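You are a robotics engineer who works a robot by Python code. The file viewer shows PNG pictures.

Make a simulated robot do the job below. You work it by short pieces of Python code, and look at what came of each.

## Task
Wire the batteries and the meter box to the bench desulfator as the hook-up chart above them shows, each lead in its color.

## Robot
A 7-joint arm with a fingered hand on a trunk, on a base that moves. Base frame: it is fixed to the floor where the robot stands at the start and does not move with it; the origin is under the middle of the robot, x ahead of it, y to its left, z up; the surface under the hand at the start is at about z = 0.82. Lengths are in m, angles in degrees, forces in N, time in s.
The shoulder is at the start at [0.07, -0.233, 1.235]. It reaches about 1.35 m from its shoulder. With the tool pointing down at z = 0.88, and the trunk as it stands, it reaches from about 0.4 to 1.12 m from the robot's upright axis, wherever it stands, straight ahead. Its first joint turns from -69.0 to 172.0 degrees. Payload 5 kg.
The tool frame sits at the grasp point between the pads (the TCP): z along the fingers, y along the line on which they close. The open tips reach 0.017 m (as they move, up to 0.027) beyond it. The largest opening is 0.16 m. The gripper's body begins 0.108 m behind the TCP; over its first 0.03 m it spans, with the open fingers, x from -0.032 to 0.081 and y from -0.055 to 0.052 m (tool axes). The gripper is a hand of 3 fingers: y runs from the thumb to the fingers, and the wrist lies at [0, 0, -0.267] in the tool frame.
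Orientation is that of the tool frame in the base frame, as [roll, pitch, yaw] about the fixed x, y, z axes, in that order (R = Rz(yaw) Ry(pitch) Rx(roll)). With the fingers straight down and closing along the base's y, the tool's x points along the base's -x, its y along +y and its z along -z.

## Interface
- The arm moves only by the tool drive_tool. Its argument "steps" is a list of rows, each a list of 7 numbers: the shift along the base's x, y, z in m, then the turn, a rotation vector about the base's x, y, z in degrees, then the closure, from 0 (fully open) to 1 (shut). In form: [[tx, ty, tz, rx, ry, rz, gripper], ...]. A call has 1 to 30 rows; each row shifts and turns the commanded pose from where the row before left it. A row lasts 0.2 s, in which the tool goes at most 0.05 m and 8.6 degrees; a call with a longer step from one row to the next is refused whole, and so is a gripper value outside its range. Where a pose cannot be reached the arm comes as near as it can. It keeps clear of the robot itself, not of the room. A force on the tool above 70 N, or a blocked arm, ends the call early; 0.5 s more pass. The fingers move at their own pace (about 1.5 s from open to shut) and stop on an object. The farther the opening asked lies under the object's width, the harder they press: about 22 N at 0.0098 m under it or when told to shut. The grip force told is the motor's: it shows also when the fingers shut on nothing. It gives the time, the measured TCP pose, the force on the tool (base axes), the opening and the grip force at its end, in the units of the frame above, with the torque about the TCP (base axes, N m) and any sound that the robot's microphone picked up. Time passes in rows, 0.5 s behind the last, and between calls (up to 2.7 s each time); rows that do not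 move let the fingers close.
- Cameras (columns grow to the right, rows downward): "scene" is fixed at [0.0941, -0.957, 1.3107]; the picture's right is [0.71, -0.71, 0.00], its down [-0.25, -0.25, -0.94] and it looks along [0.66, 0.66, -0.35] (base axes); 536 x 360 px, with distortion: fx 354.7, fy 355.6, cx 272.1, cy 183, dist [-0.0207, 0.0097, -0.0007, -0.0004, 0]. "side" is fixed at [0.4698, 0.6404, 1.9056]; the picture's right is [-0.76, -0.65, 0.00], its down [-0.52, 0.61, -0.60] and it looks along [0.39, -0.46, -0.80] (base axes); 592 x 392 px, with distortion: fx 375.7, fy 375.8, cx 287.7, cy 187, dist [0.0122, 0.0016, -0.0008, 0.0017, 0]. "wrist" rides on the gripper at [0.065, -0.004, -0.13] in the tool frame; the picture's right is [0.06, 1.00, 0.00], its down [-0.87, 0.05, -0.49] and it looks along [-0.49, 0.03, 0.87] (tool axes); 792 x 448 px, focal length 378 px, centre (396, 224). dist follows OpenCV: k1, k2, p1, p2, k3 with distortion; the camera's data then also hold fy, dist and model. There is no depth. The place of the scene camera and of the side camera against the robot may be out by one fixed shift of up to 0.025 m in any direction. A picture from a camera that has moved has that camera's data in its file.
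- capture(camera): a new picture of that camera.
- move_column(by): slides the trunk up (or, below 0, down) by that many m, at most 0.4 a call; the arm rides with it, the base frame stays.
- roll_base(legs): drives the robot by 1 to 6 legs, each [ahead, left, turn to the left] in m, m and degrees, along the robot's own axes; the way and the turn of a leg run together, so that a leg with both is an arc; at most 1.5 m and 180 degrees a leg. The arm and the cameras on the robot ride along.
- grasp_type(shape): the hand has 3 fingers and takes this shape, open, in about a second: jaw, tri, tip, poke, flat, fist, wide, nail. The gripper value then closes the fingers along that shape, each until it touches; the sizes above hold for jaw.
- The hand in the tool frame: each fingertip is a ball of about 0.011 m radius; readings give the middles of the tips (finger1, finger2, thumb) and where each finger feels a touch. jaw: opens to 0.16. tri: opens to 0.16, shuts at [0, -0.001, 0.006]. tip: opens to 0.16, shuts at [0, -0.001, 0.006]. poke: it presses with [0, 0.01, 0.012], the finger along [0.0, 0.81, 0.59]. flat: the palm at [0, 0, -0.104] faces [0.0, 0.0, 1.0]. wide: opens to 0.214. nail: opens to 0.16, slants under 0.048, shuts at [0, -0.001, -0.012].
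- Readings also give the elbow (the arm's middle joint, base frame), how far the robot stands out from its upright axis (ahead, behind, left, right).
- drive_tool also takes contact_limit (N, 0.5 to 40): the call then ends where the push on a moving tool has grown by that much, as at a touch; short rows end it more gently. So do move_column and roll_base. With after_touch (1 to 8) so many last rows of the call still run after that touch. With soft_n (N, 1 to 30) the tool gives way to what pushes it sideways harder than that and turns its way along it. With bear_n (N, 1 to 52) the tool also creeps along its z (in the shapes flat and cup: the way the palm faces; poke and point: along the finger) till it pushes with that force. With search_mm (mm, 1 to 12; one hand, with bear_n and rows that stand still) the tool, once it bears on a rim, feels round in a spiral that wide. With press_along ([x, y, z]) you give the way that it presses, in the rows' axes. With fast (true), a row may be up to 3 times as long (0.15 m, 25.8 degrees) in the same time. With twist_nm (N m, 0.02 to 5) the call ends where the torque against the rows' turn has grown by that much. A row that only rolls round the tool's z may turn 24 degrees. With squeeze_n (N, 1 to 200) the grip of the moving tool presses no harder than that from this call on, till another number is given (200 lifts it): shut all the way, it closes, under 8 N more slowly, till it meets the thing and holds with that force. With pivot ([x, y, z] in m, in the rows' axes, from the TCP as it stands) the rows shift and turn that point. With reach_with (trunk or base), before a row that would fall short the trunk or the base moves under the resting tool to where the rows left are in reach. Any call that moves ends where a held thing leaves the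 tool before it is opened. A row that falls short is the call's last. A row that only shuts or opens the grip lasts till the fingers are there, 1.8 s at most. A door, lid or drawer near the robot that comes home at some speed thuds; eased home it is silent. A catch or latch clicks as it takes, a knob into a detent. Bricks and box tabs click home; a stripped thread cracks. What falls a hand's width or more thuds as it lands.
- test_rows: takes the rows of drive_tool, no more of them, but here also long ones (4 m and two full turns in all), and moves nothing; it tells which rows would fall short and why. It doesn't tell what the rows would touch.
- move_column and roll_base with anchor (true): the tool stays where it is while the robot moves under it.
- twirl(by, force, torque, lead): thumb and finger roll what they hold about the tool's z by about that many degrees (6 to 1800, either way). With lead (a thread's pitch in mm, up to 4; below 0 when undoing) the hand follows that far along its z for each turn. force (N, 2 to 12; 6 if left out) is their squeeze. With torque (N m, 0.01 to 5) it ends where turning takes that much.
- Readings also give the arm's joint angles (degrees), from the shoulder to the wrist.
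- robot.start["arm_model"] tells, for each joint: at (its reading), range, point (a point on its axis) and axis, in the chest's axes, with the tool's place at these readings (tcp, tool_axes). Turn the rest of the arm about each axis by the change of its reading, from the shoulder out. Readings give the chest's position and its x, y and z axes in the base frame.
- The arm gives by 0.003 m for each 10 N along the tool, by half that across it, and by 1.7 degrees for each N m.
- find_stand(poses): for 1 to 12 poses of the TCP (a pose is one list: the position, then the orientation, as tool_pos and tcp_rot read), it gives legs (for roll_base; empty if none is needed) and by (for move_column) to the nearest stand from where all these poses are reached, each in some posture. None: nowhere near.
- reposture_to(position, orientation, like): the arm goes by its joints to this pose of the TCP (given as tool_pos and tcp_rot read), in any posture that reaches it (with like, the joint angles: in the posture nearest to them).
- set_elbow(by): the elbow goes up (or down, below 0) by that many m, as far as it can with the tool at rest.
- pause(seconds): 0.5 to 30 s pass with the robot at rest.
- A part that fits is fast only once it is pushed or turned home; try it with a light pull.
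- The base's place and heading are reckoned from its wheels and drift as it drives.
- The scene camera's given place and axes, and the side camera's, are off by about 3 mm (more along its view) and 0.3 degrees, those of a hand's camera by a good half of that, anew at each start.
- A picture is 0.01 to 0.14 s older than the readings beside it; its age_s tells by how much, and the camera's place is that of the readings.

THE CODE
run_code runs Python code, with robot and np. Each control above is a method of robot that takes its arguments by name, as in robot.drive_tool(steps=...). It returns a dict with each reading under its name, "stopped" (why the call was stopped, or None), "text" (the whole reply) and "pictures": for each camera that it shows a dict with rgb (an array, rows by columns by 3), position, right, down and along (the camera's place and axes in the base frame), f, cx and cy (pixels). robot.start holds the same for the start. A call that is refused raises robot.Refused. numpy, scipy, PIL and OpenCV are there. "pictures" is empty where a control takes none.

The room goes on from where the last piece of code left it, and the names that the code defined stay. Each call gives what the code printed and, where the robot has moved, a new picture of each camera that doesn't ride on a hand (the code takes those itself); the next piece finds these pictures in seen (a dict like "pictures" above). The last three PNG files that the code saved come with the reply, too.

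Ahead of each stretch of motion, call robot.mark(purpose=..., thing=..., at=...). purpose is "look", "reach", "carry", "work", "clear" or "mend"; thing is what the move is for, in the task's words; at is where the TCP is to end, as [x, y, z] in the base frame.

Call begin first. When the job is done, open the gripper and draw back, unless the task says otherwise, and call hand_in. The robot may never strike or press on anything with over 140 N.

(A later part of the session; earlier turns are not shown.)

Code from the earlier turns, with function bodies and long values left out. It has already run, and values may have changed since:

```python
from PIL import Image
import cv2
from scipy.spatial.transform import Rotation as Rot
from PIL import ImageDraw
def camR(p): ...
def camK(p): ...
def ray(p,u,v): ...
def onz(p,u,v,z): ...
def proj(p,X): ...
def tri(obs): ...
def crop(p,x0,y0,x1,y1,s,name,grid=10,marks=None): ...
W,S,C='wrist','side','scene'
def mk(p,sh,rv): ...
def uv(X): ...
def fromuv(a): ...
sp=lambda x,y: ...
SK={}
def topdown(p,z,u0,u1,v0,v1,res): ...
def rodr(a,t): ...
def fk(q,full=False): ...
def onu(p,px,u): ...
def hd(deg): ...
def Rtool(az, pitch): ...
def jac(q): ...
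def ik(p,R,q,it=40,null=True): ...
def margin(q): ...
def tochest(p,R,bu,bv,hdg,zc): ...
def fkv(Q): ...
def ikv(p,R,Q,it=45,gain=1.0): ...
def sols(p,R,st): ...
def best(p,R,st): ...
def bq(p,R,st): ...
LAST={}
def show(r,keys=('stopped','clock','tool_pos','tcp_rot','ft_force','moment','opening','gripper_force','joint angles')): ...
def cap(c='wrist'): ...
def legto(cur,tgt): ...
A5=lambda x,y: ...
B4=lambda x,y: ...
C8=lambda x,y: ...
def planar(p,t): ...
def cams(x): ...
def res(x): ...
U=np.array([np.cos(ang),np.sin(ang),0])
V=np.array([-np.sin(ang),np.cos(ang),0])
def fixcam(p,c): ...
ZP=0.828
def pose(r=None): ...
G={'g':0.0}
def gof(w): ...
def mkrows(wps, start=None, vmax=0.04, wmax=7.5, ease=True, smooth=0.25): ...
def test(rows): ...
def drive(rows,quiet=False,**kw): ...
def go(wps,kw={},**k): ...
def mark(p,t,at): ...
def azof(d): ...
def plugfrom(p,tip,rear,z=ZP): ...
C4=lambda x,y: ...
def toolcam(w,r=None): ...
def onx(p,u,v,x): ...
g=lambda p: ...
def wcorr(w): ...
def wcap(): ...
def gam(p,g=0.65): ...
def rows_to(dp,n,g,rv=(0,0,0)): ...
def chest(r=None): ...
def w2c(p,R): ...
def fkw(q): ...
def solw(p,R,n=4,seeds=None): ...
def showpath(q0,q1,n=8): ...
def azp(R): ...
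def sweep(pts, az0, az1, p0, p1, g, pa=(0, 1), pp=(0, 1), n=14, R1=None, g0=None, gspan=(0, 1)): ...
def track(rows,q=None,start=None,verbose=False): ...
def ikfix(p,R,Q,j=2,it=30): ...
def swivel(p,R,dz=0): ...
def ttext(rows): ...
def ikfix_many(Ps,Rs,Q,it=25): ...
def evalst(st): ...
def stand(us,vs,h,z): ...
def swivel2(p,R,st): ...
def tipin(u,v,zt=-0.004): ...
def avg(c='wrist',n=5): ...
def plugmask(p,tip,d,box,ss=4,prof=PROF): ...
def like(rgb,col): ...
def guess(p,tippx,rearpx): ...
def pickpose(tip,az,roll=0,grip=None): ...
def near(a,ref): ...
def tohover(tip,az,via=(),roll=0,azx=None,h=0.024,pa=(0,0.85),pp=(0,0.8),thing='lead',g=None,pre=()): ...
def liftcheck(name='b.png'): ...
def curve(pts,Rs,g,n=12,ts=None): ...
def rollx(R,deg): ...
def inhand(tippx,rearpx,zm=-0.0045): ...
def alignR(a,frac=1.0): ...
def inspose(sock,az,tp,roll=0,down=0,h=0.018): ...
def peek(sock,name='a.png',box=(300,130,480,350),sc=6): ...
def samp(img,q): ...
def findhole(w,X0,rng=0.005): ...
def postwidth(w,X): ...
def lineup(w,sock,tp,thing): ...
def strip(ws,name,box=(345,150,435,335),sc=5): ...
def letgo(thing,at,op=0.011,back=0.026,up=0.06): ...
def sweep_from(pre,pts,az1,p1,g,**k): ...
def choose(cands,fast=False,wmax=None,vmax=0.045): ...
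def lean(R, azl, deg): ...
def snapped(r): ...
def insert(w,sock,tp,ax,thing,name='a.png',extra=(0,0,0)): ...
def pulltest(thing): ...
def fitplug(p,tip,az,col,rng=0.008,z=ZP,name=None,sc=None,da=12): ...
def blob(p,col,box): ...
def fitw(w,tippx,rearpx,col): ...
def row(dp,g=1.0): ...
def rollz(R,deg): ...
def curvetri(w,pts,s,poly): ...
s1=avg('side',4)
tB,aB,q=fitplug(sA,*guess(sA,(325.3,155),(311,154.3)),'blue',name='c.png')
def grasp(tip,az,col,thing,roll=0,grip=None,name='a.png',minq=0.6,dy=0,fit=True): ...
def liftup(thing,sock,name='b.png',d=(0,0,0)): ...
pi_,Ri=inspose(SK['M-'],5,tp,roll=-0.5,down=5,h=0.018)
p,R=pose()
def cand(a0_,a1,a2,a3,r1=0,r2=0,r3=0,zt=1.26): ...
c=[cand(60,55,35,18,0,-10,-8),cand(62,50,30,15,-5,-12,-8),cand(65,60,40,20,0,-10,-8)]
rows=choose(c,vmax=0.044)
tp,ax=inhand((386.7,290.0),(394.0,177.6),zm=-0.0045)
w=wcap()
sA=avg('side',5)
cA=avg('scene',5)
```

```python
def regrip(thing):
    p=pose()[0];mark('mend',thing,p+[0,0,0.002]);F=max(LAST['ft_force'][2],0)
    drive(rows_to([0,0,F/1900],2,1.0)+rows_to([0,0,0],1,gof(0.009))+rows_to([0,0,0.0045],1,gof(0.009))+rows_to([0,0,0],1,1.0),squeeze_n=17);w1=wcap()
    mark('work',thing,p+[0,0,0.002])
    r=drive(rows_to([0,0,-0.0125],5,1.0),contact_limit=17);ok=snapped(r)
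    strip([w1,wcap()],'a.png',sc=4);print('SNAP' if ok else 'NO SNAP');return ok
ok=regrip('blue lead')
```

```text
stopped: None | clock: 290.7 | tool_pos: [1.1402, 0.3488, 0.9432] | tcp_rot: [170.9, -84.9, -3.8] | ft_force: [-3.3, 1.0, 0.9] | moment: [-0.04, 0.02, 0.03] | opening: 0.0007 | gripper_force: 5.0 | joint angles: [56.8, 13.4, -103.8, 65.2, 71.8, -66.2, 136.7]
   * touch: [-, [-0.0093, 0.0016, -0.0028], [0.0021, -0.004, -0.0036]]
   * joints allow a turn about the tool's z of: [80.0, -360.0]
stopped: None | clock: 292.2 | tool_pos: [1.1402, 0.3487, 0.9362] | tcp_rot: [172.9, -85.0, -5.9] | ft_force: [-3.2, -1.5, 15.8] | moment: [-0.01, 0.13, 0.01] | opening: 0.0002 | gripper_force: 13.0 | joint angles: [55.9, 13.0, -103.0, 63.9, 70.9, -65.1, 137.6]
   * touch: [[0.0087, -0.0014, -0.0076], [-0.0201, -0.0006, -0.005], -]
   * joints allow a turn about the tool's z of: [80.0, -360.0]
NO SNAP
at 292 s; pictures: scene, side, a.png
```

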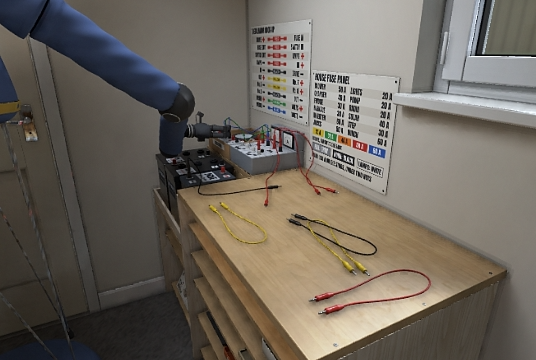

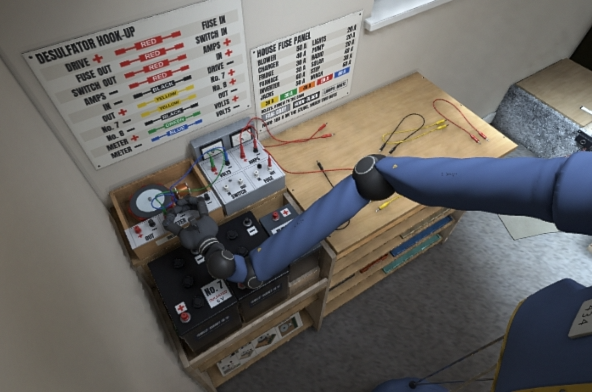

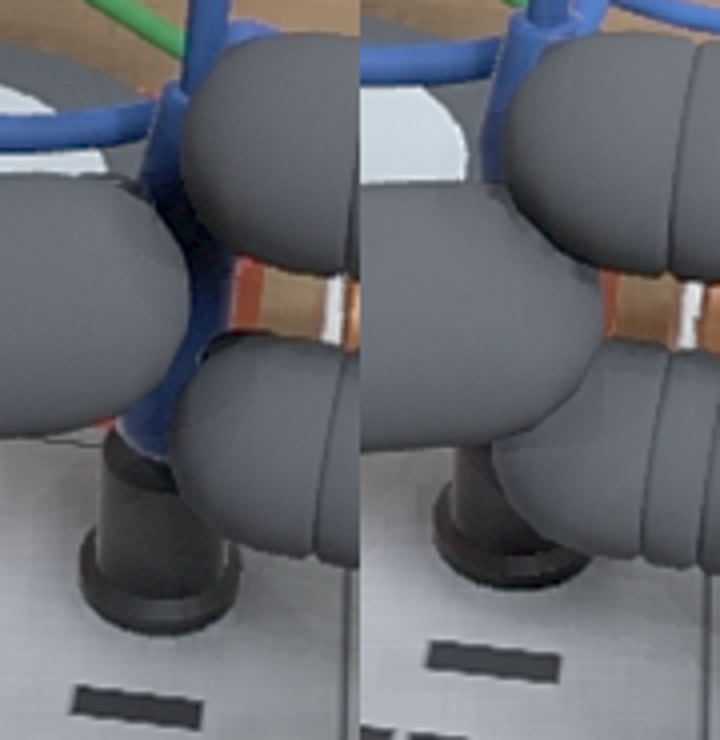

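```python
X=SK['M-']+[-0.0016,0.0025,0]
p,R=pose();print(R.T@(X+[0,0,p[2]-X[2]]-p))
def regrip(thing,X,zt=0.0245,zin=-0.0058):
    p,R=pose();F=max(LAST['ft_force'][2],0)
    tg=X+[0,0,zt]-R@np.array([0,-0.0007,zin]);mark('mend',thing,tg)
    drive(rows_to([0,0,F/1900+0.001],2,1.0)+rows_to([0,0,0],1,gof(0.013)),quiet=True)
    p,R=pose();dp=tg-p;print('shift',np.round(dp*1000,1))
    drive(rows_to(dp,2,gof(0.013)),quiet=True);w0=wcap()
    drive(rows_to([0,0,0],1,1.0),squeeze_n=14);w1=wcap()
    strip([w0,w1],'a.png',sc=5)
regrip('blue lead',X)
```

```text
[-0.0003  0.0024 -0.0037]
shift [ 2.1 -3.7  4.2]
stopped: None | clock: 296.0 | tool_pos: [1.1409, 0.3448, 0.9437] | tcp_rot: [171.5, -84.8, -4.4] | ft_force: [-1.1, -0.2, 0.4] | moment: [0.03, 0.02, -0.03] | opening: 0.0 | gripper_force: 12.0 | joint angles: [56.7, 13.7, -103.3, 65.3, 71.2, -65.8, 137.0]
   * mean force: [-0.14, 0.25, -0.07]
   * touch: [[0.0086, 0.0006, -0.0012], [-0.0108, 0.0007, -0.0003], [-0.0052, -0.0086, -0.0017]]
   * joints allow a turn about the tool's z of: [80.0, -360.0]
at 296 s; pictures: scene, side, a.png
```

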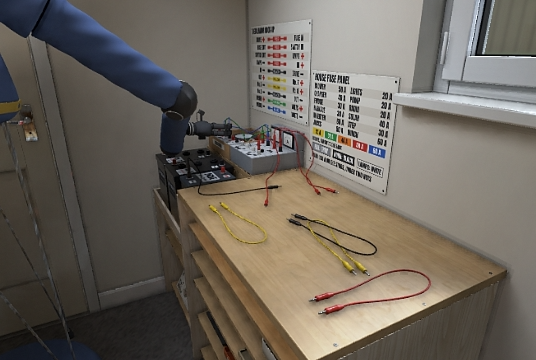

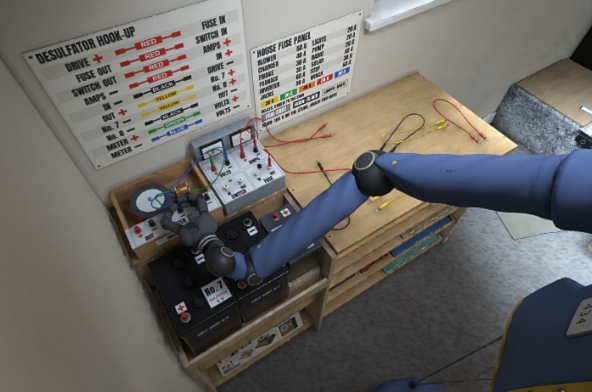

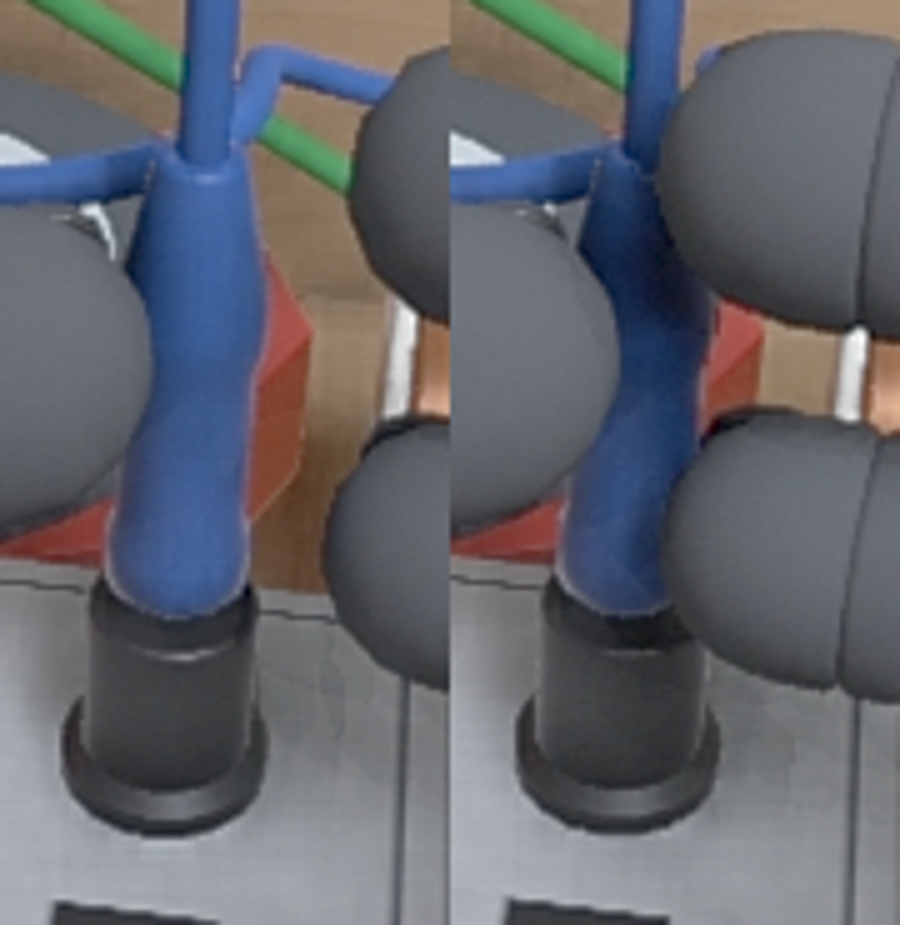

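```python
p,R=pose();dp=hd(5)*0.0042-R[:,1]*0.0008+[0,0,-0.0005];mark('mend','blue lead',p+dp)
drive(rows_to([0,0,0],1,gof(0.010))+rows_to(dp,2,gof(0.010))+rows_to([0,0,0],1,1.0)+rows_to([0,0,0],2,1.0),squeeze_n=17);w1=wcap()
tc=LAST['touch'];print(tc)
if LAST['opening']>0.0008 and LAST['gripper_force']>14:
    mark('work','blue lead',p+dp-[0,0,0.003])
    r=drive(rows_to([0,0,-0.0135],5,1.0),contact_limit=18);ok=snapped(r);print(ok)
strip([w1,wcap()],'a.png',sc=5)
```

```text
stopped: None | clock: 298.7 | tool_pos: [1.1462, 0.3448, 0.9435] | tcp_rot: [171.0, -84.7, -3.9] | ft_force: [-2.4, 1.4, 0.5] | moment: [-0.01, 0.01, 0.03] | opening: 0.0021 | gripper_force: 5.4 | joint angles: [56.5, 13.7, -102.8, 64.8, 70.3, -65.3, 137.6]
   * mean force: [-2.32, 0.25, 0.05]
   * touch: [[0.013, 0.0013, -0.007], [-0.0147, 0.002, -0.0049], [-0.0005, -0.0085, -0.0074]]
   * joints allow a turn about the tool's z of: [80.0, -360.0]
[[0.013, 0.0013, -0.007], [-0.0147, 0.002, -0.0049], [-0.0005, -0.0085, -0.0074]]
at 299 s; pictures: scene, side, a.png
```

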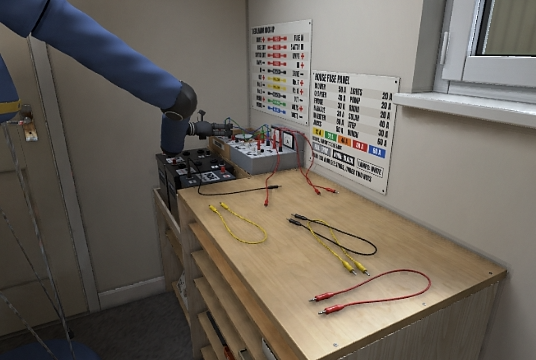

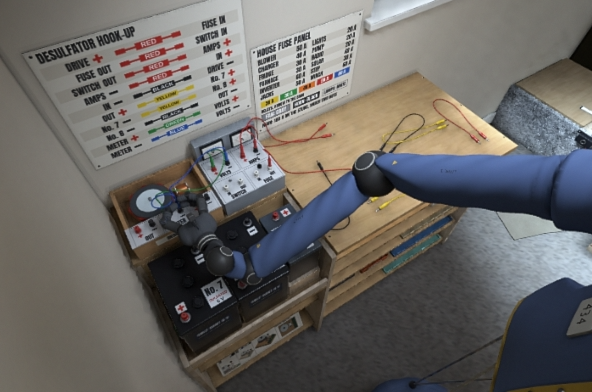

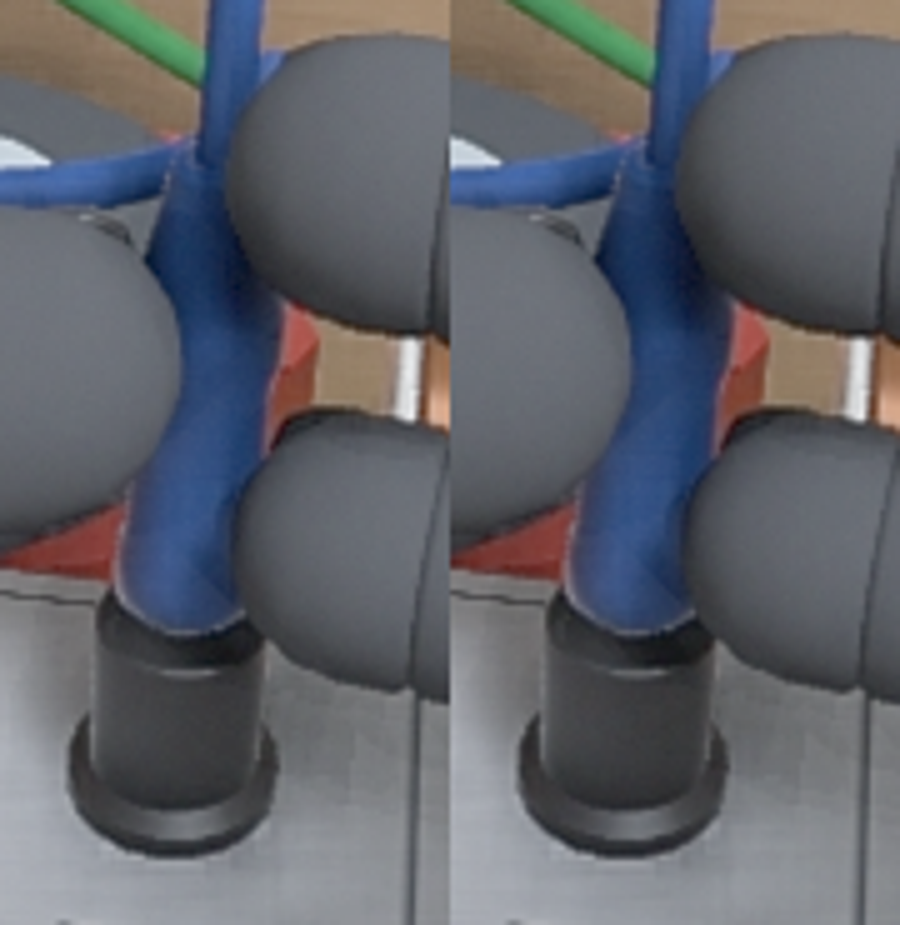

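```python
p,R=pose();mark('work','blue lead',p-[0,0,0.003])
r=drive(rows_to([0,0,0],2,1.0),squeeze_n=16)
r=drive(rows_to([0,0,-0.0135],5,1.0),contact_limit=18);ok=snapped(r);print(ok)
strip([w1,wcap()],'a.png',sc=5)
```

```text
stopped: None | clock: 299.2 | tool_pos: [1.1462, 0.3448, 0.9435] | tcp_rot: [171.0, -84.7, -3.9] | ft_force: [-2.9, 0.1, 0.7] | moment: [-0.01, 0.0, -0.01] | opening: 0.002 | gripper_force: 5.0 | joint angles: [56.5, 13.7, -102.8, 64.8, 70.3, -65.3, 137.6]
   * mean force: [-2.51, 0.4, -0.22]
   * touch: [[0.0122, 0.001, -0.0068], [-0.0155, 0.0022, -0.0057], [0.0005, -0.008, -0.0068]]
   * joints allow a turn about the tool's z of: [80.0, -360.0]
stopped: stopped in row 5: the force on the tool changed by as much as was asked; the commanded pose now lies on the row's line, as far along as the tool got | clock: 301.0 | tool_pos: [1.1455, 0.3471, 0.9382] | tcp_rot: [169.2, -84.6, -2.1] | ft_force: [-2.9, 0.4, 2.9] | moment: [-0.09, 0.07, 0.02] | opening: 0.0011 | gripper_force: 14.6 | joint angles: [55.8, 13.4, -102.0, 64.0, 69.8, -64.5, 137.6]
   * touch: [[0.0108, 0.0021, -0.004], [-0.0183, 0.0032, -0.0046], [-0.0026, -0.0071, -0.0038]]
   * joints allow a turn about the tool's z of: [80.0, -360.0]
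   * stopped in row 5: the force on the tool changed by as much as was asked; the commanded pose now lies on the row's line, as far along as the tool got
False
at 301 s; pictures: scene, side, a.png
```

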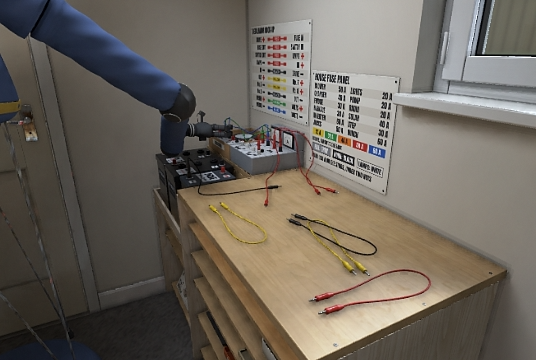

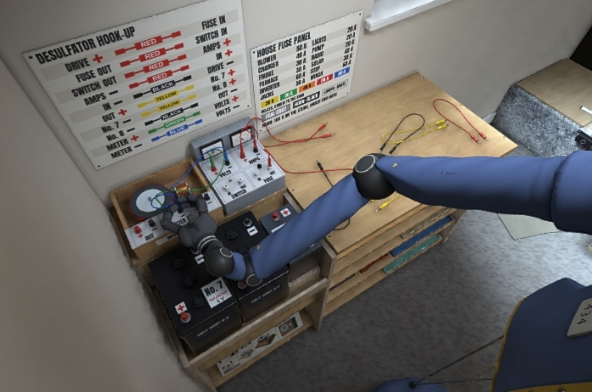

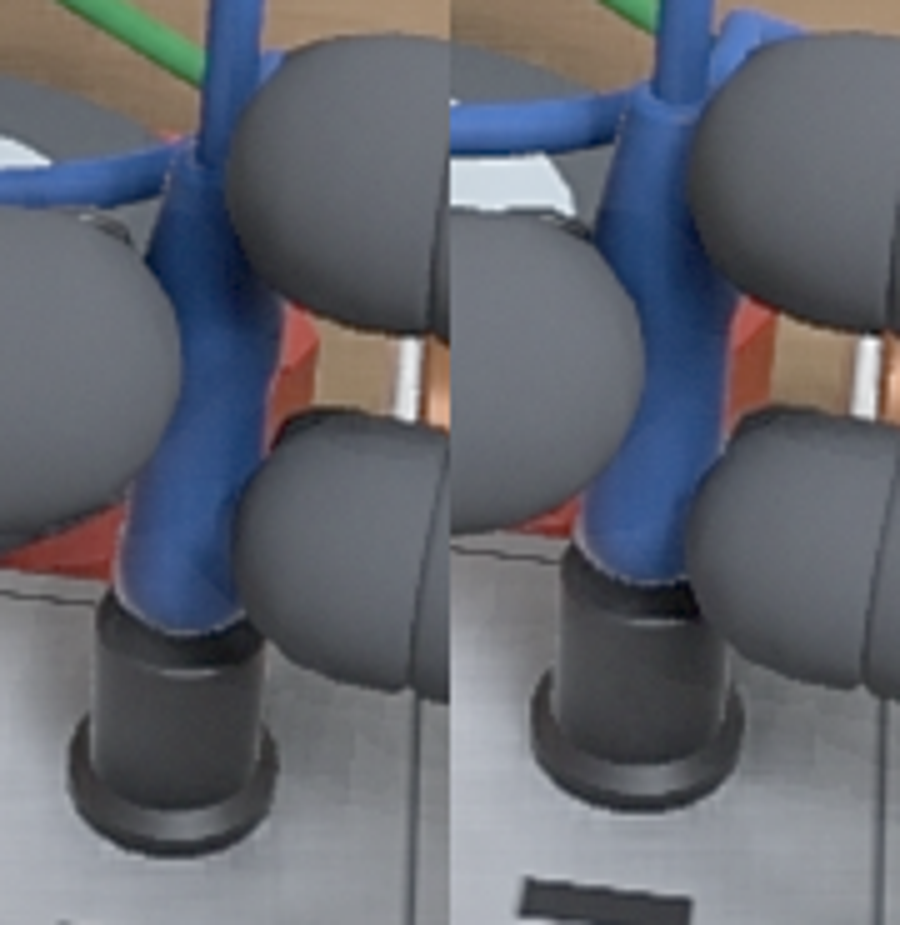

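```python
p,R=pose();dp=hd(5)*0.0052+[0,0,0.0062];mark('mend','blue lead',p+dp)
drive(rows_to([0,0,0.001],1,gof(0.014))+rows_to(dp,2,gof(0.014)),quiet=True);w0=wcap()
drive(rows_to([0,0,0],1,1.0)+rows_to([0,0,0],2,1.0),squeeze_n=19);w1=wcap()
if LAST['opening']>0.0015 and LAST['gripper_force']>12:
    mark('work','blue lead',p+dp-[0,0,0.003])
    r=drive(rows_to([0,0,-0.0145],6,1.0),contact_limit=19);ok=snapped(r);print(ok)
strip([w0,w1,wcap()],'a.png',sc=5)
```

```text
stopped: None | clock: 303.6 | tool_pos: [1.1504, 0.3445, 0.9445] | tcp_rot: [171.7, -84.9, -4.2] | ft_force: [-4.9, 1.3, 0.8] | moment: [-0.01, 0.04, 0.1] | opening: 0.0031 | gripper_force: 19.8 | joint angles: [56.0, 13.9, -101.3, 64.7, 69.2, -64.1, 137.6]
   * mean force: [-4.23, 0.88, 0.32]
   * touch: [[0.011, 0.0012, -0.0095], [-0.0142, 0.0022, -0.0111], [0.0003, -0.0093, -0.0101]]
   * joints allow a turn about the tool's z of: [80.0, -360.0]
stopped: stopped in row 6: the force on the tool changed by as much as was asked; the commanded pose now lies on the row's line, as far along as the tool got | clock: 305.3 | tool_pos: [1.15, 0.3443, 0.9426] | tcp_rot: [176.7, -84.5, -9.0] | ft_force: [-4.4, 0.5, 7.1] | moment: [0.01, 0.1, 0.1] | opening: 0.0021 | gripper_force: 19.1 | joint angles: [55.3, 14.0, -100.1, 64.7, 68.4, -63.1, 138.0]
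   * touch: [[0.0123, 0.0007, -0.0089], [-0.0151, 0.0023, -0.0105], [-0.0004, -0.0092, -0.0103]]
   * joints allow a turn about the tool's z of: [80.0, -360.0]
   * heard: snap
   * stopped in row 6: the force on the tool changed by as much as was asked; the commanded pose now lies on the row's line, as far along as the tool got
True
at 305 s; pictures: scene, side, a.png
```

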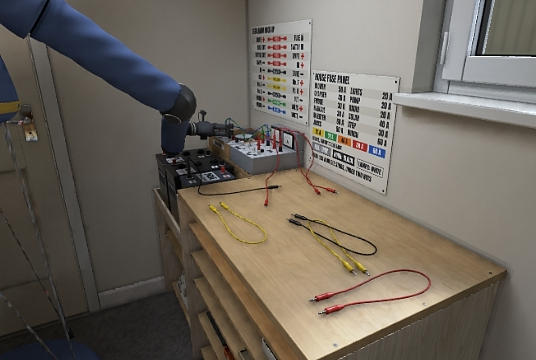

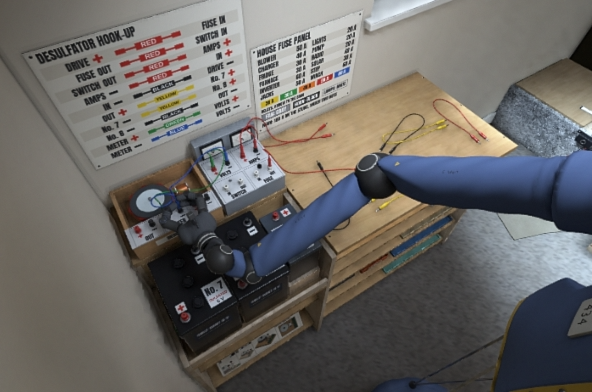

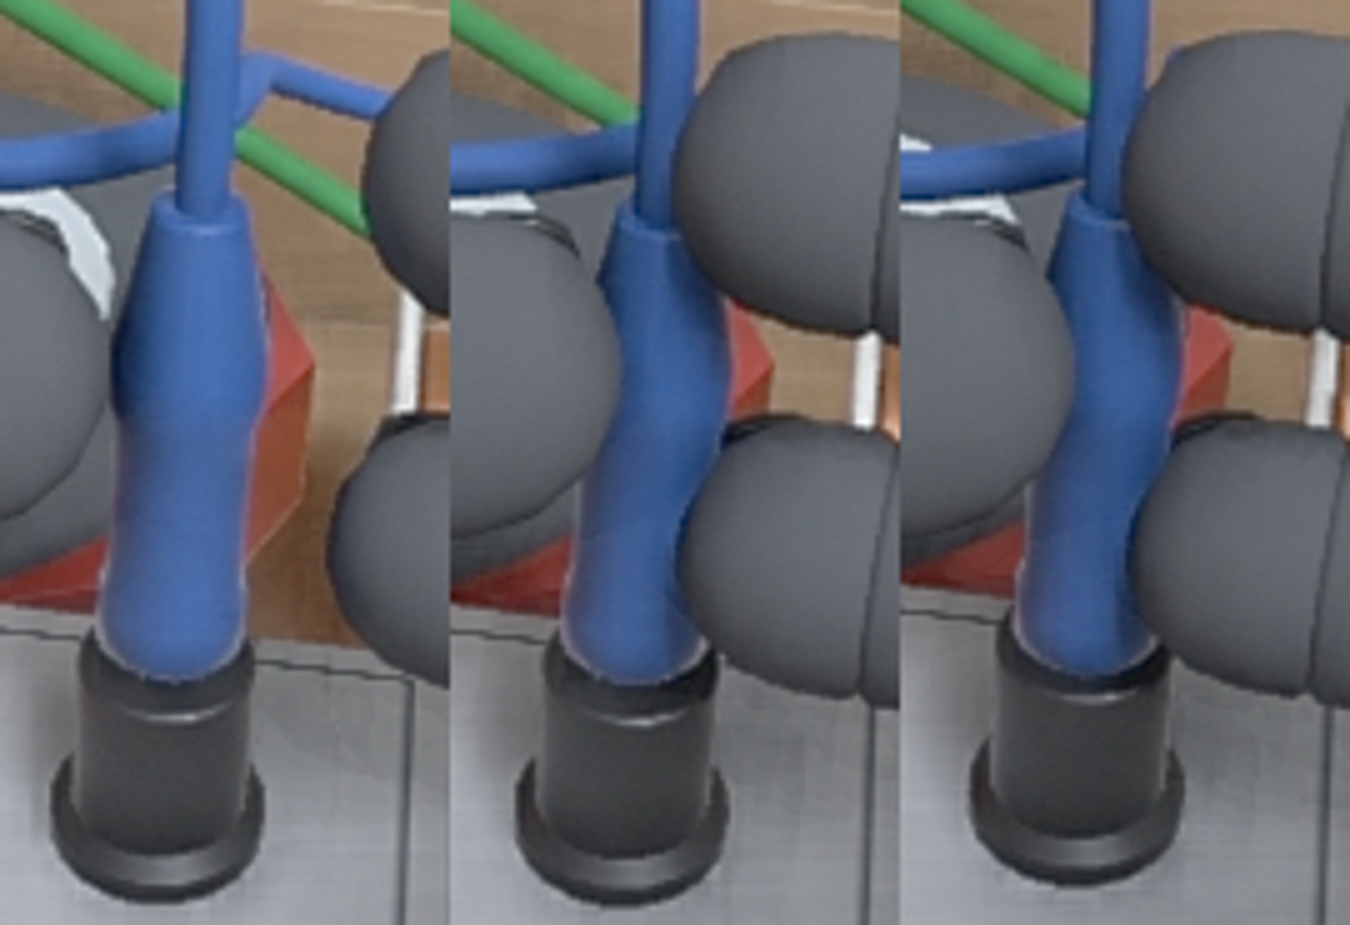

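```python
def plan(p,u0,u1,v0,v1,z,name,sc=2400,marks=()):
    us=np.arange(u1,u0,-1/sc);vs=np.arange(v1,v0,-1/sc);UU,VV=np.meshgrid(us,vs,indexing='ij')
    P=UU[...,None]*U+VV[...,None]*V+np.array([0,0,z]);q=proj(p,P.reshape(-1,3)).reshape(*UU.shape,2).astype(np.float32)
    im=Image.fromarray(cv2.remap(p['rgb'],q[...,0],q[...,1],cv2.INTER_CUBIC));d=ImageDraw.Draw(im)
    for u in np.arange(np.ceil(u0*20)/20,u1,0.05): y=(u1-u)*sc;d.line([(0,y),(12,y)],fill=(0,255,255));d.text((14,y-5),'%.2f'%u,fill=(0,255,255))
    for v in np.arange(np.ceil(v0*20)/20,v1,0.05): x=(v1-v)*sc;d.line([(x,0),(x,12)],fill=(0,255,255));d.text((x-10,14),'%.2f'%v,fill=(0,255,255))
    for m in marks: x=(v1-m[1])*sc;y=(u1-m[0])*sc;d.line([(x-6,y),(x+6,y)],fill=(0,255,0));d.line([(x,y-6),(x,y+6)],fill=(0,255,0))
    im.save(name)
plan(gam(s1,0.55),0.62,0.96,0.30,0.88,0.821,'a.png',sc=2200,marks=[uv(SK[k]) for k in SK])
tY,aY,q=fitplug(s1,fromuv([0.725,0.124,ZP]),92,'yellow',name='c.png');print(uv(tY),aY,q)
tY2,aY2,q=fitplug(s1,fromuv([0.686,0.122,ZP]),92,'yellow');print(uv(tY2),aY2,q)
```

```text
[0.7199 0.1136 0.828 ] 94.31321152548105 0.88
[0.6815 0.1078 0.828 ] 94.39394835341037 0.9
at 305 s; pictures: a.png, c.png
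```

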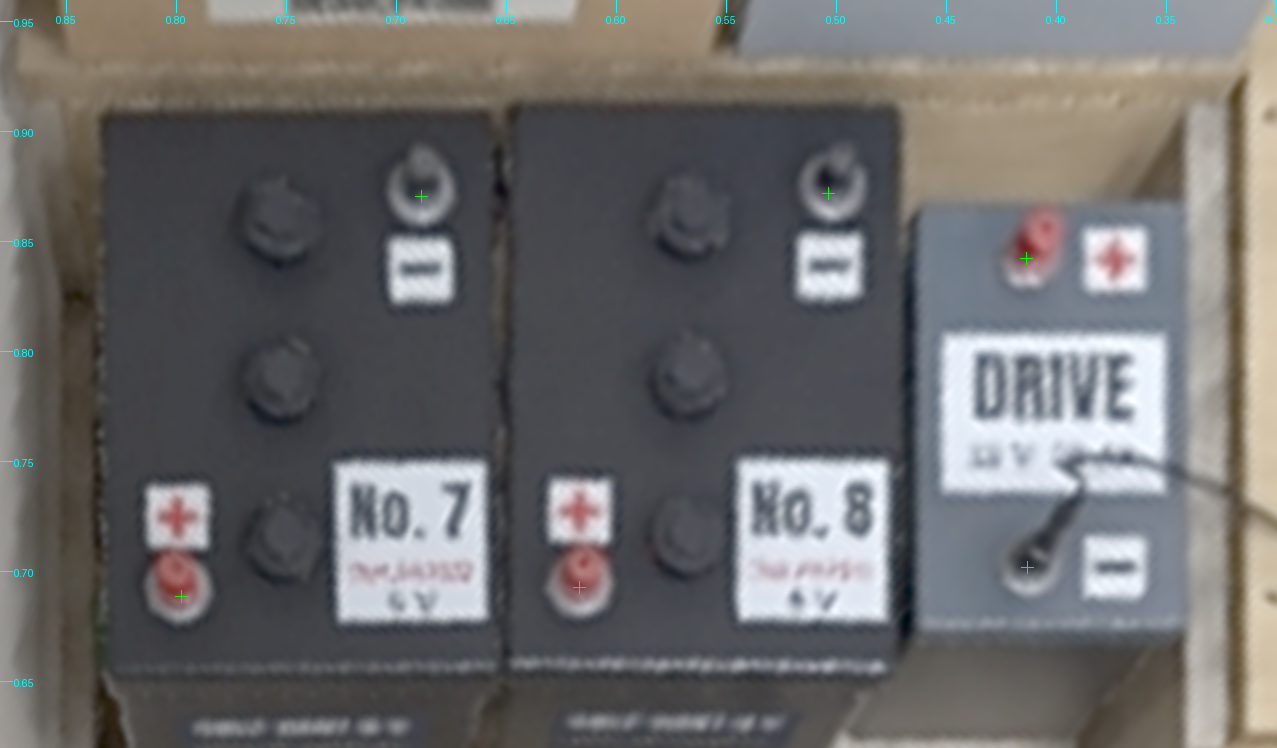

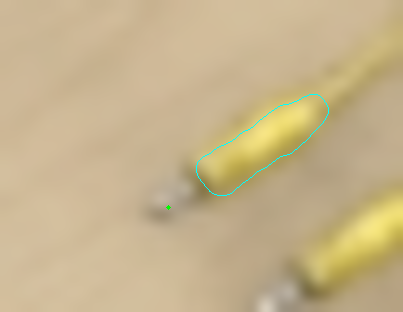

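```python
GRIP=0.0405;OPEN=0.019;ROLL=-3.5
pulltest('blue lead')
pg,_=pickpose(tY,aY)
pre=letgo('blue lead',pg+[0,0,0.024],op=0.013,back=0.034)
c=[tohover(tY,aY,via=[fromuv([0.85,0.48,1.08]),fromuv([0.76,0.18,1.0])],azx=274,roll=ROLL,pre=pre,pa=pa,pp=pp)[0] for pa,pp in [((0,0.88),(0.05,0.6)),((0,0.88),(0.1,0.8)),((0,0.85),(0.0,0.45))]]
rows=choose(c,fast=True,vmax=0.04);r=drive(rows,fast=True)
t_,a_=grasp(tY,aY,'yellow','yellow lead',roll=ROLL)
w=liftup('yellow lead','7+')
```

```text
pull [-3.5, 2.5, -7.1] rose 0.001 None
0 27 [  84.   72. -118.  111.  -61.  -10.  -32.] 4.2 0.0 every row is in reach
1 27 [  84.   72. -118.  111.  -61.  -10.  -32.] 3.6 0.0 every row is in reach
2 28 [  84.   72. -118.  111.  -61.  -10.  -32.] 4.3 0.0 every row is in reach
-> take 0
stopped: None | clock: 313.4 | tool_pos: [0.7119, -0.1515, 0.8466] | tcp_rot: [176.4, 0.0, -103.4] | ft_force: [0.2, -0.2, -0.2] | moment: [-0.02, 0.04, 0.0] | opening: 0.0197 | gripper_force: 0.0 | joint angles: [90.1, 70.9, -123.6, 111.8, -60.4, -9.0, -29.8]
   * joints allow a turn about the tool's z of: [200.0, -140.0]
fit [0.7153 0.1208 0.828 ] 95.3 0.79 moved [-2.1  8.2]
stopped: None | clock: 316.3 | tool_pos: [0.7117, -0.1452, 0.8225] | tcp_rot: [176.2, 0.1, -102.9] | ft_force: [-1.2, 0.0, 3.7] | moment: [0.08, 0.09, -0.01] | opening: 0.0028 | gripper_force: 4.9 | joint angles: [86.3, 68.9, -123.4, 109.5, -57.2, -9.8, -30.9]
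   * mean force: [-0.15, 0.16, 0.83]
   * touch: [[0.0103, 0.0027, -0.0038], [-0.0153, 0.036, -0.007], [-0.0038, -0.0062, -0.0063]]
   * joints allow a turn about the tool's z of: [200.0, -140.0]
stopped: None | clock: 317.3 | tool_pos: [0.7118, -0.146, 0.8457] | tcp_rot: [176.3, 0.0, -102.8] | ft_force: [0.2, -0.8, -0.5] | moment: [0.02, 0.0, -0.02] | opening: 0.0016 | gripper_force: 12.3 | joint angles: [88.0, 70.3, -122.4, 111.2, -59.8, -9.5, -30.2]
   * touch: [[0.0099, 0.0021, -0.0029], [-0.0125, 0.0026, -0.0047], [-0.0043, -0.0062, -0.0039]]
   * joints allow a turn about the tool's z of: [200.0, -140.0]
at 317 s; pictures: scene, side, a.png, b.png
```

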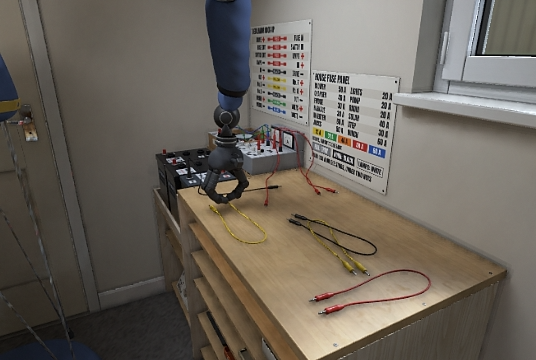

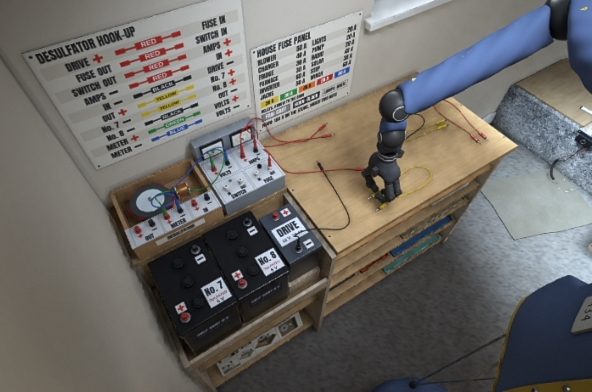

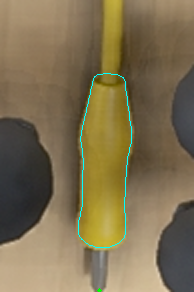

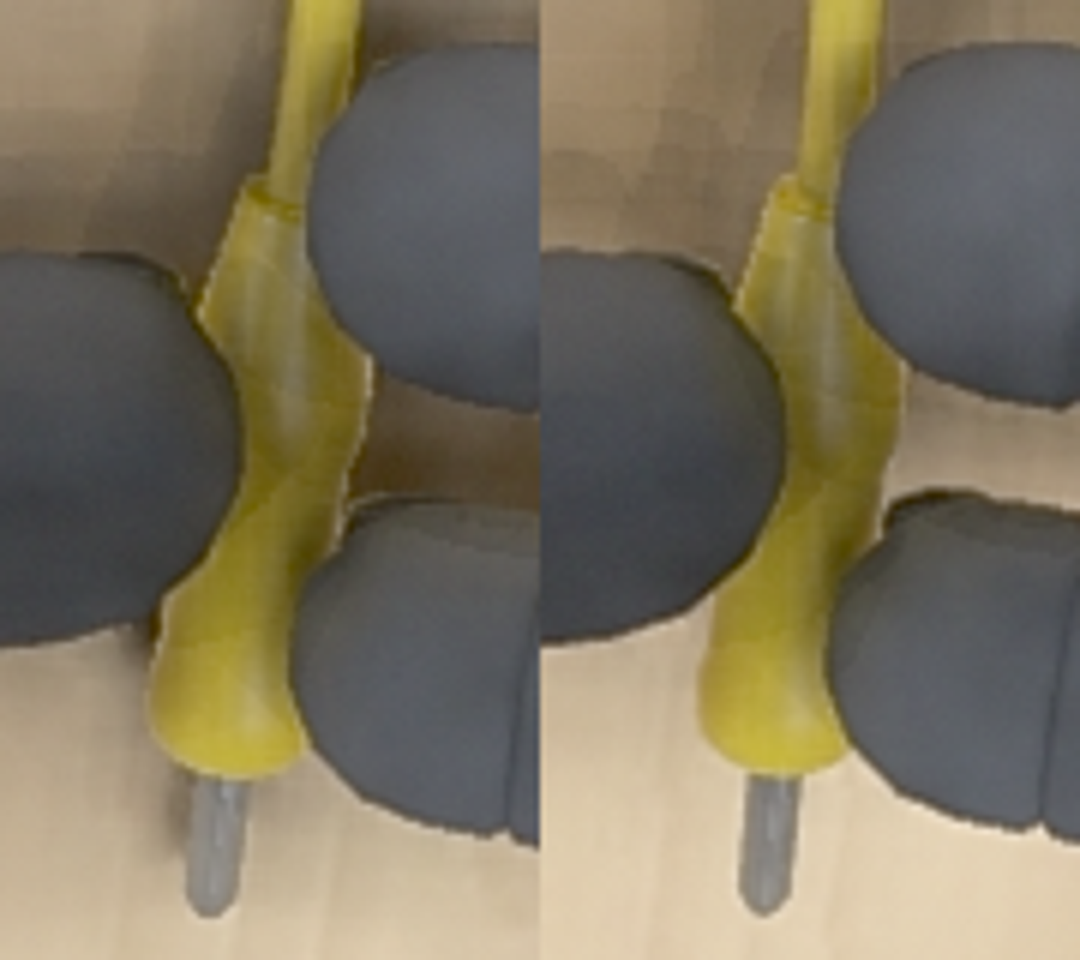

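```python
tp,ax=inhand((382.3,302.3),(392.6,181.5),zm=-0.004)
p,R=pose();a0,_=azp(R)
AP=fromuv([0.775,0.375,1.41])
def cand(l1,l2,a2,az_,ro,pi):
    return curve([p,fromuv([0.76,0.03,0.99]),fromuv([0.785,0.04,1.18]),fromuv([0.785,0.12,1.38]),AP],[R,lean(Rtool(205,0),10,l1),lean(Rtool(135,0),20,l2),rollz(Rtool(a2,58),ro),rollz(Rtool(az_,pi),ro)],1.0,n=28,ts=[0,0.2,0.42,0.69,1])
c=[cand(15,38,70,58,-8,72),cand(20,45,75,65,-8,72),cand(20,45,65,55,-12,76)]
rows=choose(c,fast=True,vmax=0.032);mark('carry','yellow lead',AP);r=drive(rows,fast=True)
sA=fixcam(cap('side'),S);cA=fixcam(cap('scene'),C)
crop(gam(sA,0.8),230,140,380,280,7,'a.png')
crop(gam(cA,0.7),150,100,280,220,7,'b.png')
```

```text
tip [-0.0426 -0.0025 -0.0059] skew y -1.3  z -2.9 deg
0 29 [ 93.  83. -84. 137. -28. -19. 172.] 0.0 0.0778 would fall short: row 23, 24, 25, 26, 27, 28, 29 (row 23: joint 1, 7 at its end (1 is at the shoulde
1 29 [ 92.  84. -83. 134. -26.  -9. 172.] 0.0 0.0511 would fall short: row 25, 26, 27, 28, 29 (row 25: joint 1, 3, 7 at its end (1 is at the shoulder); s
2 29 [ 93.  83. -87. 139. -22. -25. 172.] 0.0 0.0428 would fall short: row 24, 25, 26, 27, 28, 29 (row 24: joint 1, 7 at its end (1 is at the shoulder); 
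Traceback (most recent call last):
  File "code110", line 7, in <module>
    rows=choose(c,fast=True,vmax=0.032);mark('carry','yellow lead',AP);r=drive(rows,fast=True)
  File "code58", line 11, in choose
    if not res[0][0]: raise RuntimeError('no path')
                      ^^^^^^^^^^^^^^^^^^^^^^^^^^^^^
RuntimeError: no path
at 317 s; pictures: scene, side
```

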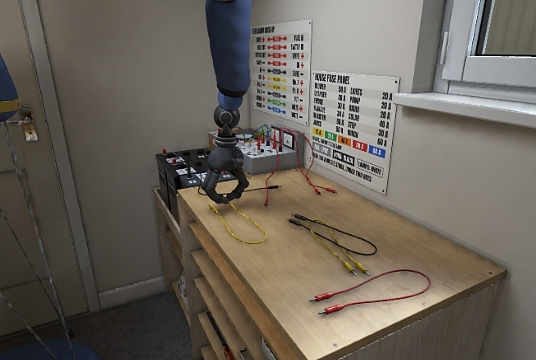

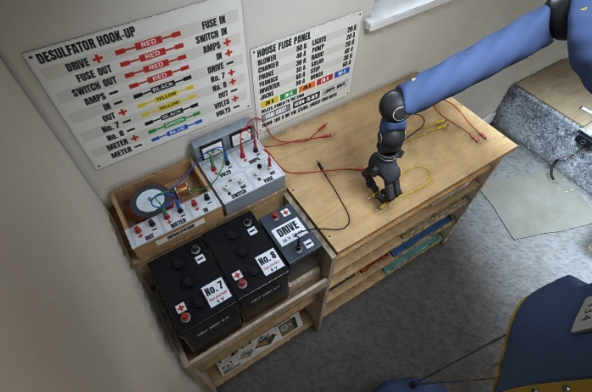

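```python
import time
pi_,Ri=inspose(SK['7+'],28,tp,roll=-1.3,down=0,h=0.018);print(uv(Ri@ax),uv(pi_))
def down7(P,R1,aa,ab,r1,r2,p1=84,p2=88):
    return curve([P,P+[0,0,-0.11],fromuv([0.77,0.46,1.21]),fromuv([0.73,0.68,1.05]),pi_+[0,0,0.05],pi_],[R1,rollz(Rtool(aa,p1),r1),rollz(Rtool(ab,p2),r2),Ri,Ri],1.0,n=20,ts=[0,0.3,0.62,0.9,1])
res=[]
for z in (1.37,1.41):
  AP=fromuv([0.78,0.37,z])
  for az_ in (70,85,100):
    for pi in (65,80):
      for ro in (0,-15):
        wps=cand(20,45,max(az_,75),az_,ro,pi);rows=mkrows(wps,wmax=14,vmax=0.045)
        q,m,e=track(rows);print(z,az_,pi,ro,q,m,e)
```

```text
[-0.0439 -0.024  -0.9987] [0.695  0.7991 0.9074]
1.37 70 65 0 [ 91.  83. -82. 131. -32.  -2. 172.] 0.0 0.0783
1.37 70 65 -15 [ 89.  83. -81. 131. -32.  -2. 172.] 0.1 0.0
1.37 70 80 0 [ 93.  86. -98. 132.  -6.  -3. 172.] 0.0 0.0313
1.37 70 80 -15 [ 87.  86. -92. 132.  -7.  -3. 162.] 7.5 0.0
1.37 85 65 0 [ 83.  81. -74. 123. -33.  17. 172.] 0.0 0.0228
1.37 85 65 -15 [ 86.  81. -77. 123. -33.  17. 161.] 7.6 0.0
1.37 85 80 0 [ 84.  85. -88. 124.  -9.  19. 172.] 0.0 0.0096
1.37 85 80 -15 [ 84.  85. -87. 124.  -9.  19. 159.] 7.6 0.0
1.37 100 65 0 [ 78.  77. -67. 114. -40.  33. 165.] 7.3 0.0
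1.37 100 65 -15 [ 82.  77. -72. 114. -39.  34. 150.] 7.6 0.0
1.37 100 80 0 [ 72.  80. -72. 115. -16.  38. 168.] 3.8 0.0
1.37 100 80 -15 [ 76.  80. -77. 115. -15.  38. 154.] 7.6 0.0
1.41 70 65 0 [ 92.  82. -78. 130. -36.   0. 172.] 0.0 0.0957
1.41 70 65 -15 [ 91.  82. -77. 130. -37.   0. 172.] 0.0 0.017
1.41 70 80 0 [ 96.  86. -95. 132. -11.  -2. 172.] 0.0 0.0486
1.41 70 80 -15 [ 90.  86. -89. 132. -11.  -2. 166.] 5.7 0.0
1.41 85 65 0 [ 84.  80. -70. 123. -37.  18. 172.] 0.0 0.0363
1.41 85 65 -15 [ 88.  81. -74. 123. -36.  18. 164.] 7.6 0.0
1.41 85 80 0 [ 87.  85. -85. 124. -12.  19. 172.] 0.0 0.0262
1.41 85 80 -15 [ 86.  85. -85. 124. -12.  19. 162.] 7.6 0.0
1.41 100 65 0 [ 79.  76. -64. 114. -44.  34. 167.] 5.2 0.0
1.41 100 65 -15 [ 84.  76. -70. 114. -42.  35. 152.] 7.6 0.0
1.41 100 80 0 [ 73.  80. -68. 115. -19.  38. 171.] 1.1 0.0
1.41 100 80 -15 [ 78.  80. -74. 115. -17.  38. 156.] 7.6 0.0
at 317 s; pictures: none, as the robot has not moved
```

```python
AP=fromuv([0.785,0.375,1.385])
def cand(l1,l2,a2,az_,ro,pi):
    return curve([p,fromuv([0.76,0.03,0.99]),fromuv([0.785,0.04,1.18]),fromuv([0.79,0.13,1.37]),AP],[R,lean(Rtool(205,0),10,l1),lean(Rtool(135,0),20,l2),rollz(Rtool(a2,62),ro*0.7),rollz(Rtool(az_,pi),ro)],1.0,n=28,ts=[0,0.2,0.42,0.69,1])
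for az_,pi,ro in [(70,84,-13),(62,86,-15),(55,88,-15)]:
    wps=cand(20,45,72,az_,ro,pi);rows=mkrows(wps,wmax=14,vmax=0.032);q,m,e=track(rows);print(az_,pi,ro,q,m,e,ttext(rows)[:60])
    for aa,ab,r1,r2 in [(50,32,-10,-4),(40,28,-10,-4),(40,28,-4,0)]:
        r2_=mkrows(down7(AP,wps[-1][1],aa,ab,r1,r2,88,90),start=(AP,wps[-1][1]),vmax=0.036)
        print('    ',aa,ab,r1,track(r2_,q,start=(AP,wps[-1][1])),ttext(rows[::1][:0]+r2_)[:0])
```

```text
70 84 -13 [ 90.  86. -96. 131.  -1.  -2. 163.] 6.0 0.0 every row is in reach
     50 32 -10 (array([ 16.,   1., -59.,  82.,  55., -11.,  97.]), np.float64(10.7), np.float64(0.0)) 
     40 28 -10 (array([ 15.,   0., -57.,  82.,  54., -10.,  96.]), np.float64(8.4), np.float64(0.0)) 
     40 28 -4 (array([ 15.,   0., -57.,  82.,  54., -10.,  96.]), np.float64(8.5), np.float64(0.0)) 
62 86 -15 [ 88.  86. -97. 135.   4. -14. 159.] 6.8 0.0 every row is in reach
     50 32 -10 (array([ 16.,   1., -59.,  82.,  55., -11.,  97.]), np.float64(9.0), np.float64(0.0)) 
     40 28 -10 (array([ 15.,   0., -57.,  82.,  54., -10.,  96.]), np.float64(7.7), np.float64(0.0)) 
     40 28 -4 (array([ 15.,   0., -57.,  82.,  54., -10.,  96.]), np.float64(7.7), np.float64(0.0)) 
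55 88 -15 [ 87.  84. -99. 138.  10. -25. 156.] 6.0 0.0 every row is in reach
     50 32 -10 (array([ 16.,   1., -59.,  82.,  55., -11.,  97.]), np.float64(6.4), np.float64(0.0)) 
     40 28 -10 (array([ 15.,   0., -57.,  82.,  54., -10.,  96.]), np.float64(6.1), np.float64(0.0)) 
     40 28 -4 (array([ 15.,   0., -57.,  82.,  54., -10.,  96.]), np.float64(6.1), np.float64(0.0))
at 317 s; pictures: scene, side
```

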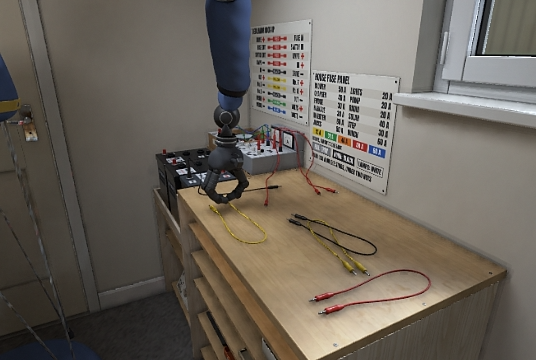

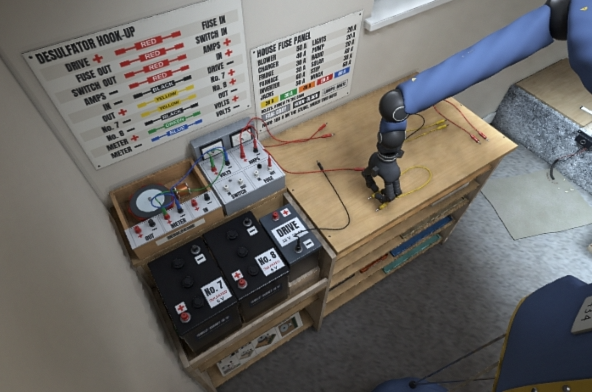

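```python
AP=fromuv([0.795,0.38,1.37])
c=[cand(20,45,75,az_,ro,pi) for az_,pi,ro in [(72,78,-12),(76,77,-12),(80,76,-11)]]
ok_=[]
for wps in c:
    rows=mkrows(wps,wmax=14,vmax=0.032);q,m,e=track(rows);t=ttext(rows);print(q,m,e,t[:60])
    if t.startswith('every') and e<0.001 and m>1.5: break
else: raise RuntimeError('none')
mark('carry','yellow lead',AP);r=drive(rows,fast=True)
sA=fixcam(cap('side'),S);cA=fixcam(cap('scene'),C)
crop(gam(sA,0.8),230,140,380,280,7,'a.png')
crop(gam(cA,0.7),150,100,280,220,7,'b.png')
w=wcap();Image.fromarray(gam(w,0.8)['rgb']).save('c.png')
```

```text
[ 89.  84. -92. 129. -10.   0. 166.] 5.5 0.0 every row is in reach
stopped: None | clock: 324.0 | tool_pos: [0.8734, 0.1187, 1.3695] | tcp_rot: [135.7, -72.9, 99.8] | ft_force: [0.7, -0.1, -1.1] | moment: [-0.01, 0.01, 0.0] | opening: 0.0013 | gripper_force: 11.6 | joint angles: [107.2, 84.1, -111.1, 129.7, -8.0, -0.4, 166.4]
   * touch: [[0.0103, 0.0025, -0.0026], [-0.0134, 0.0036, -0.0059], [-0.0034, -0.0061, -0.0053]]
   * joints allow a turn about the tool's z of: [0.0, -340.0]
at 327 s; pictures: scene, side, a.png, b.png, c.png
```

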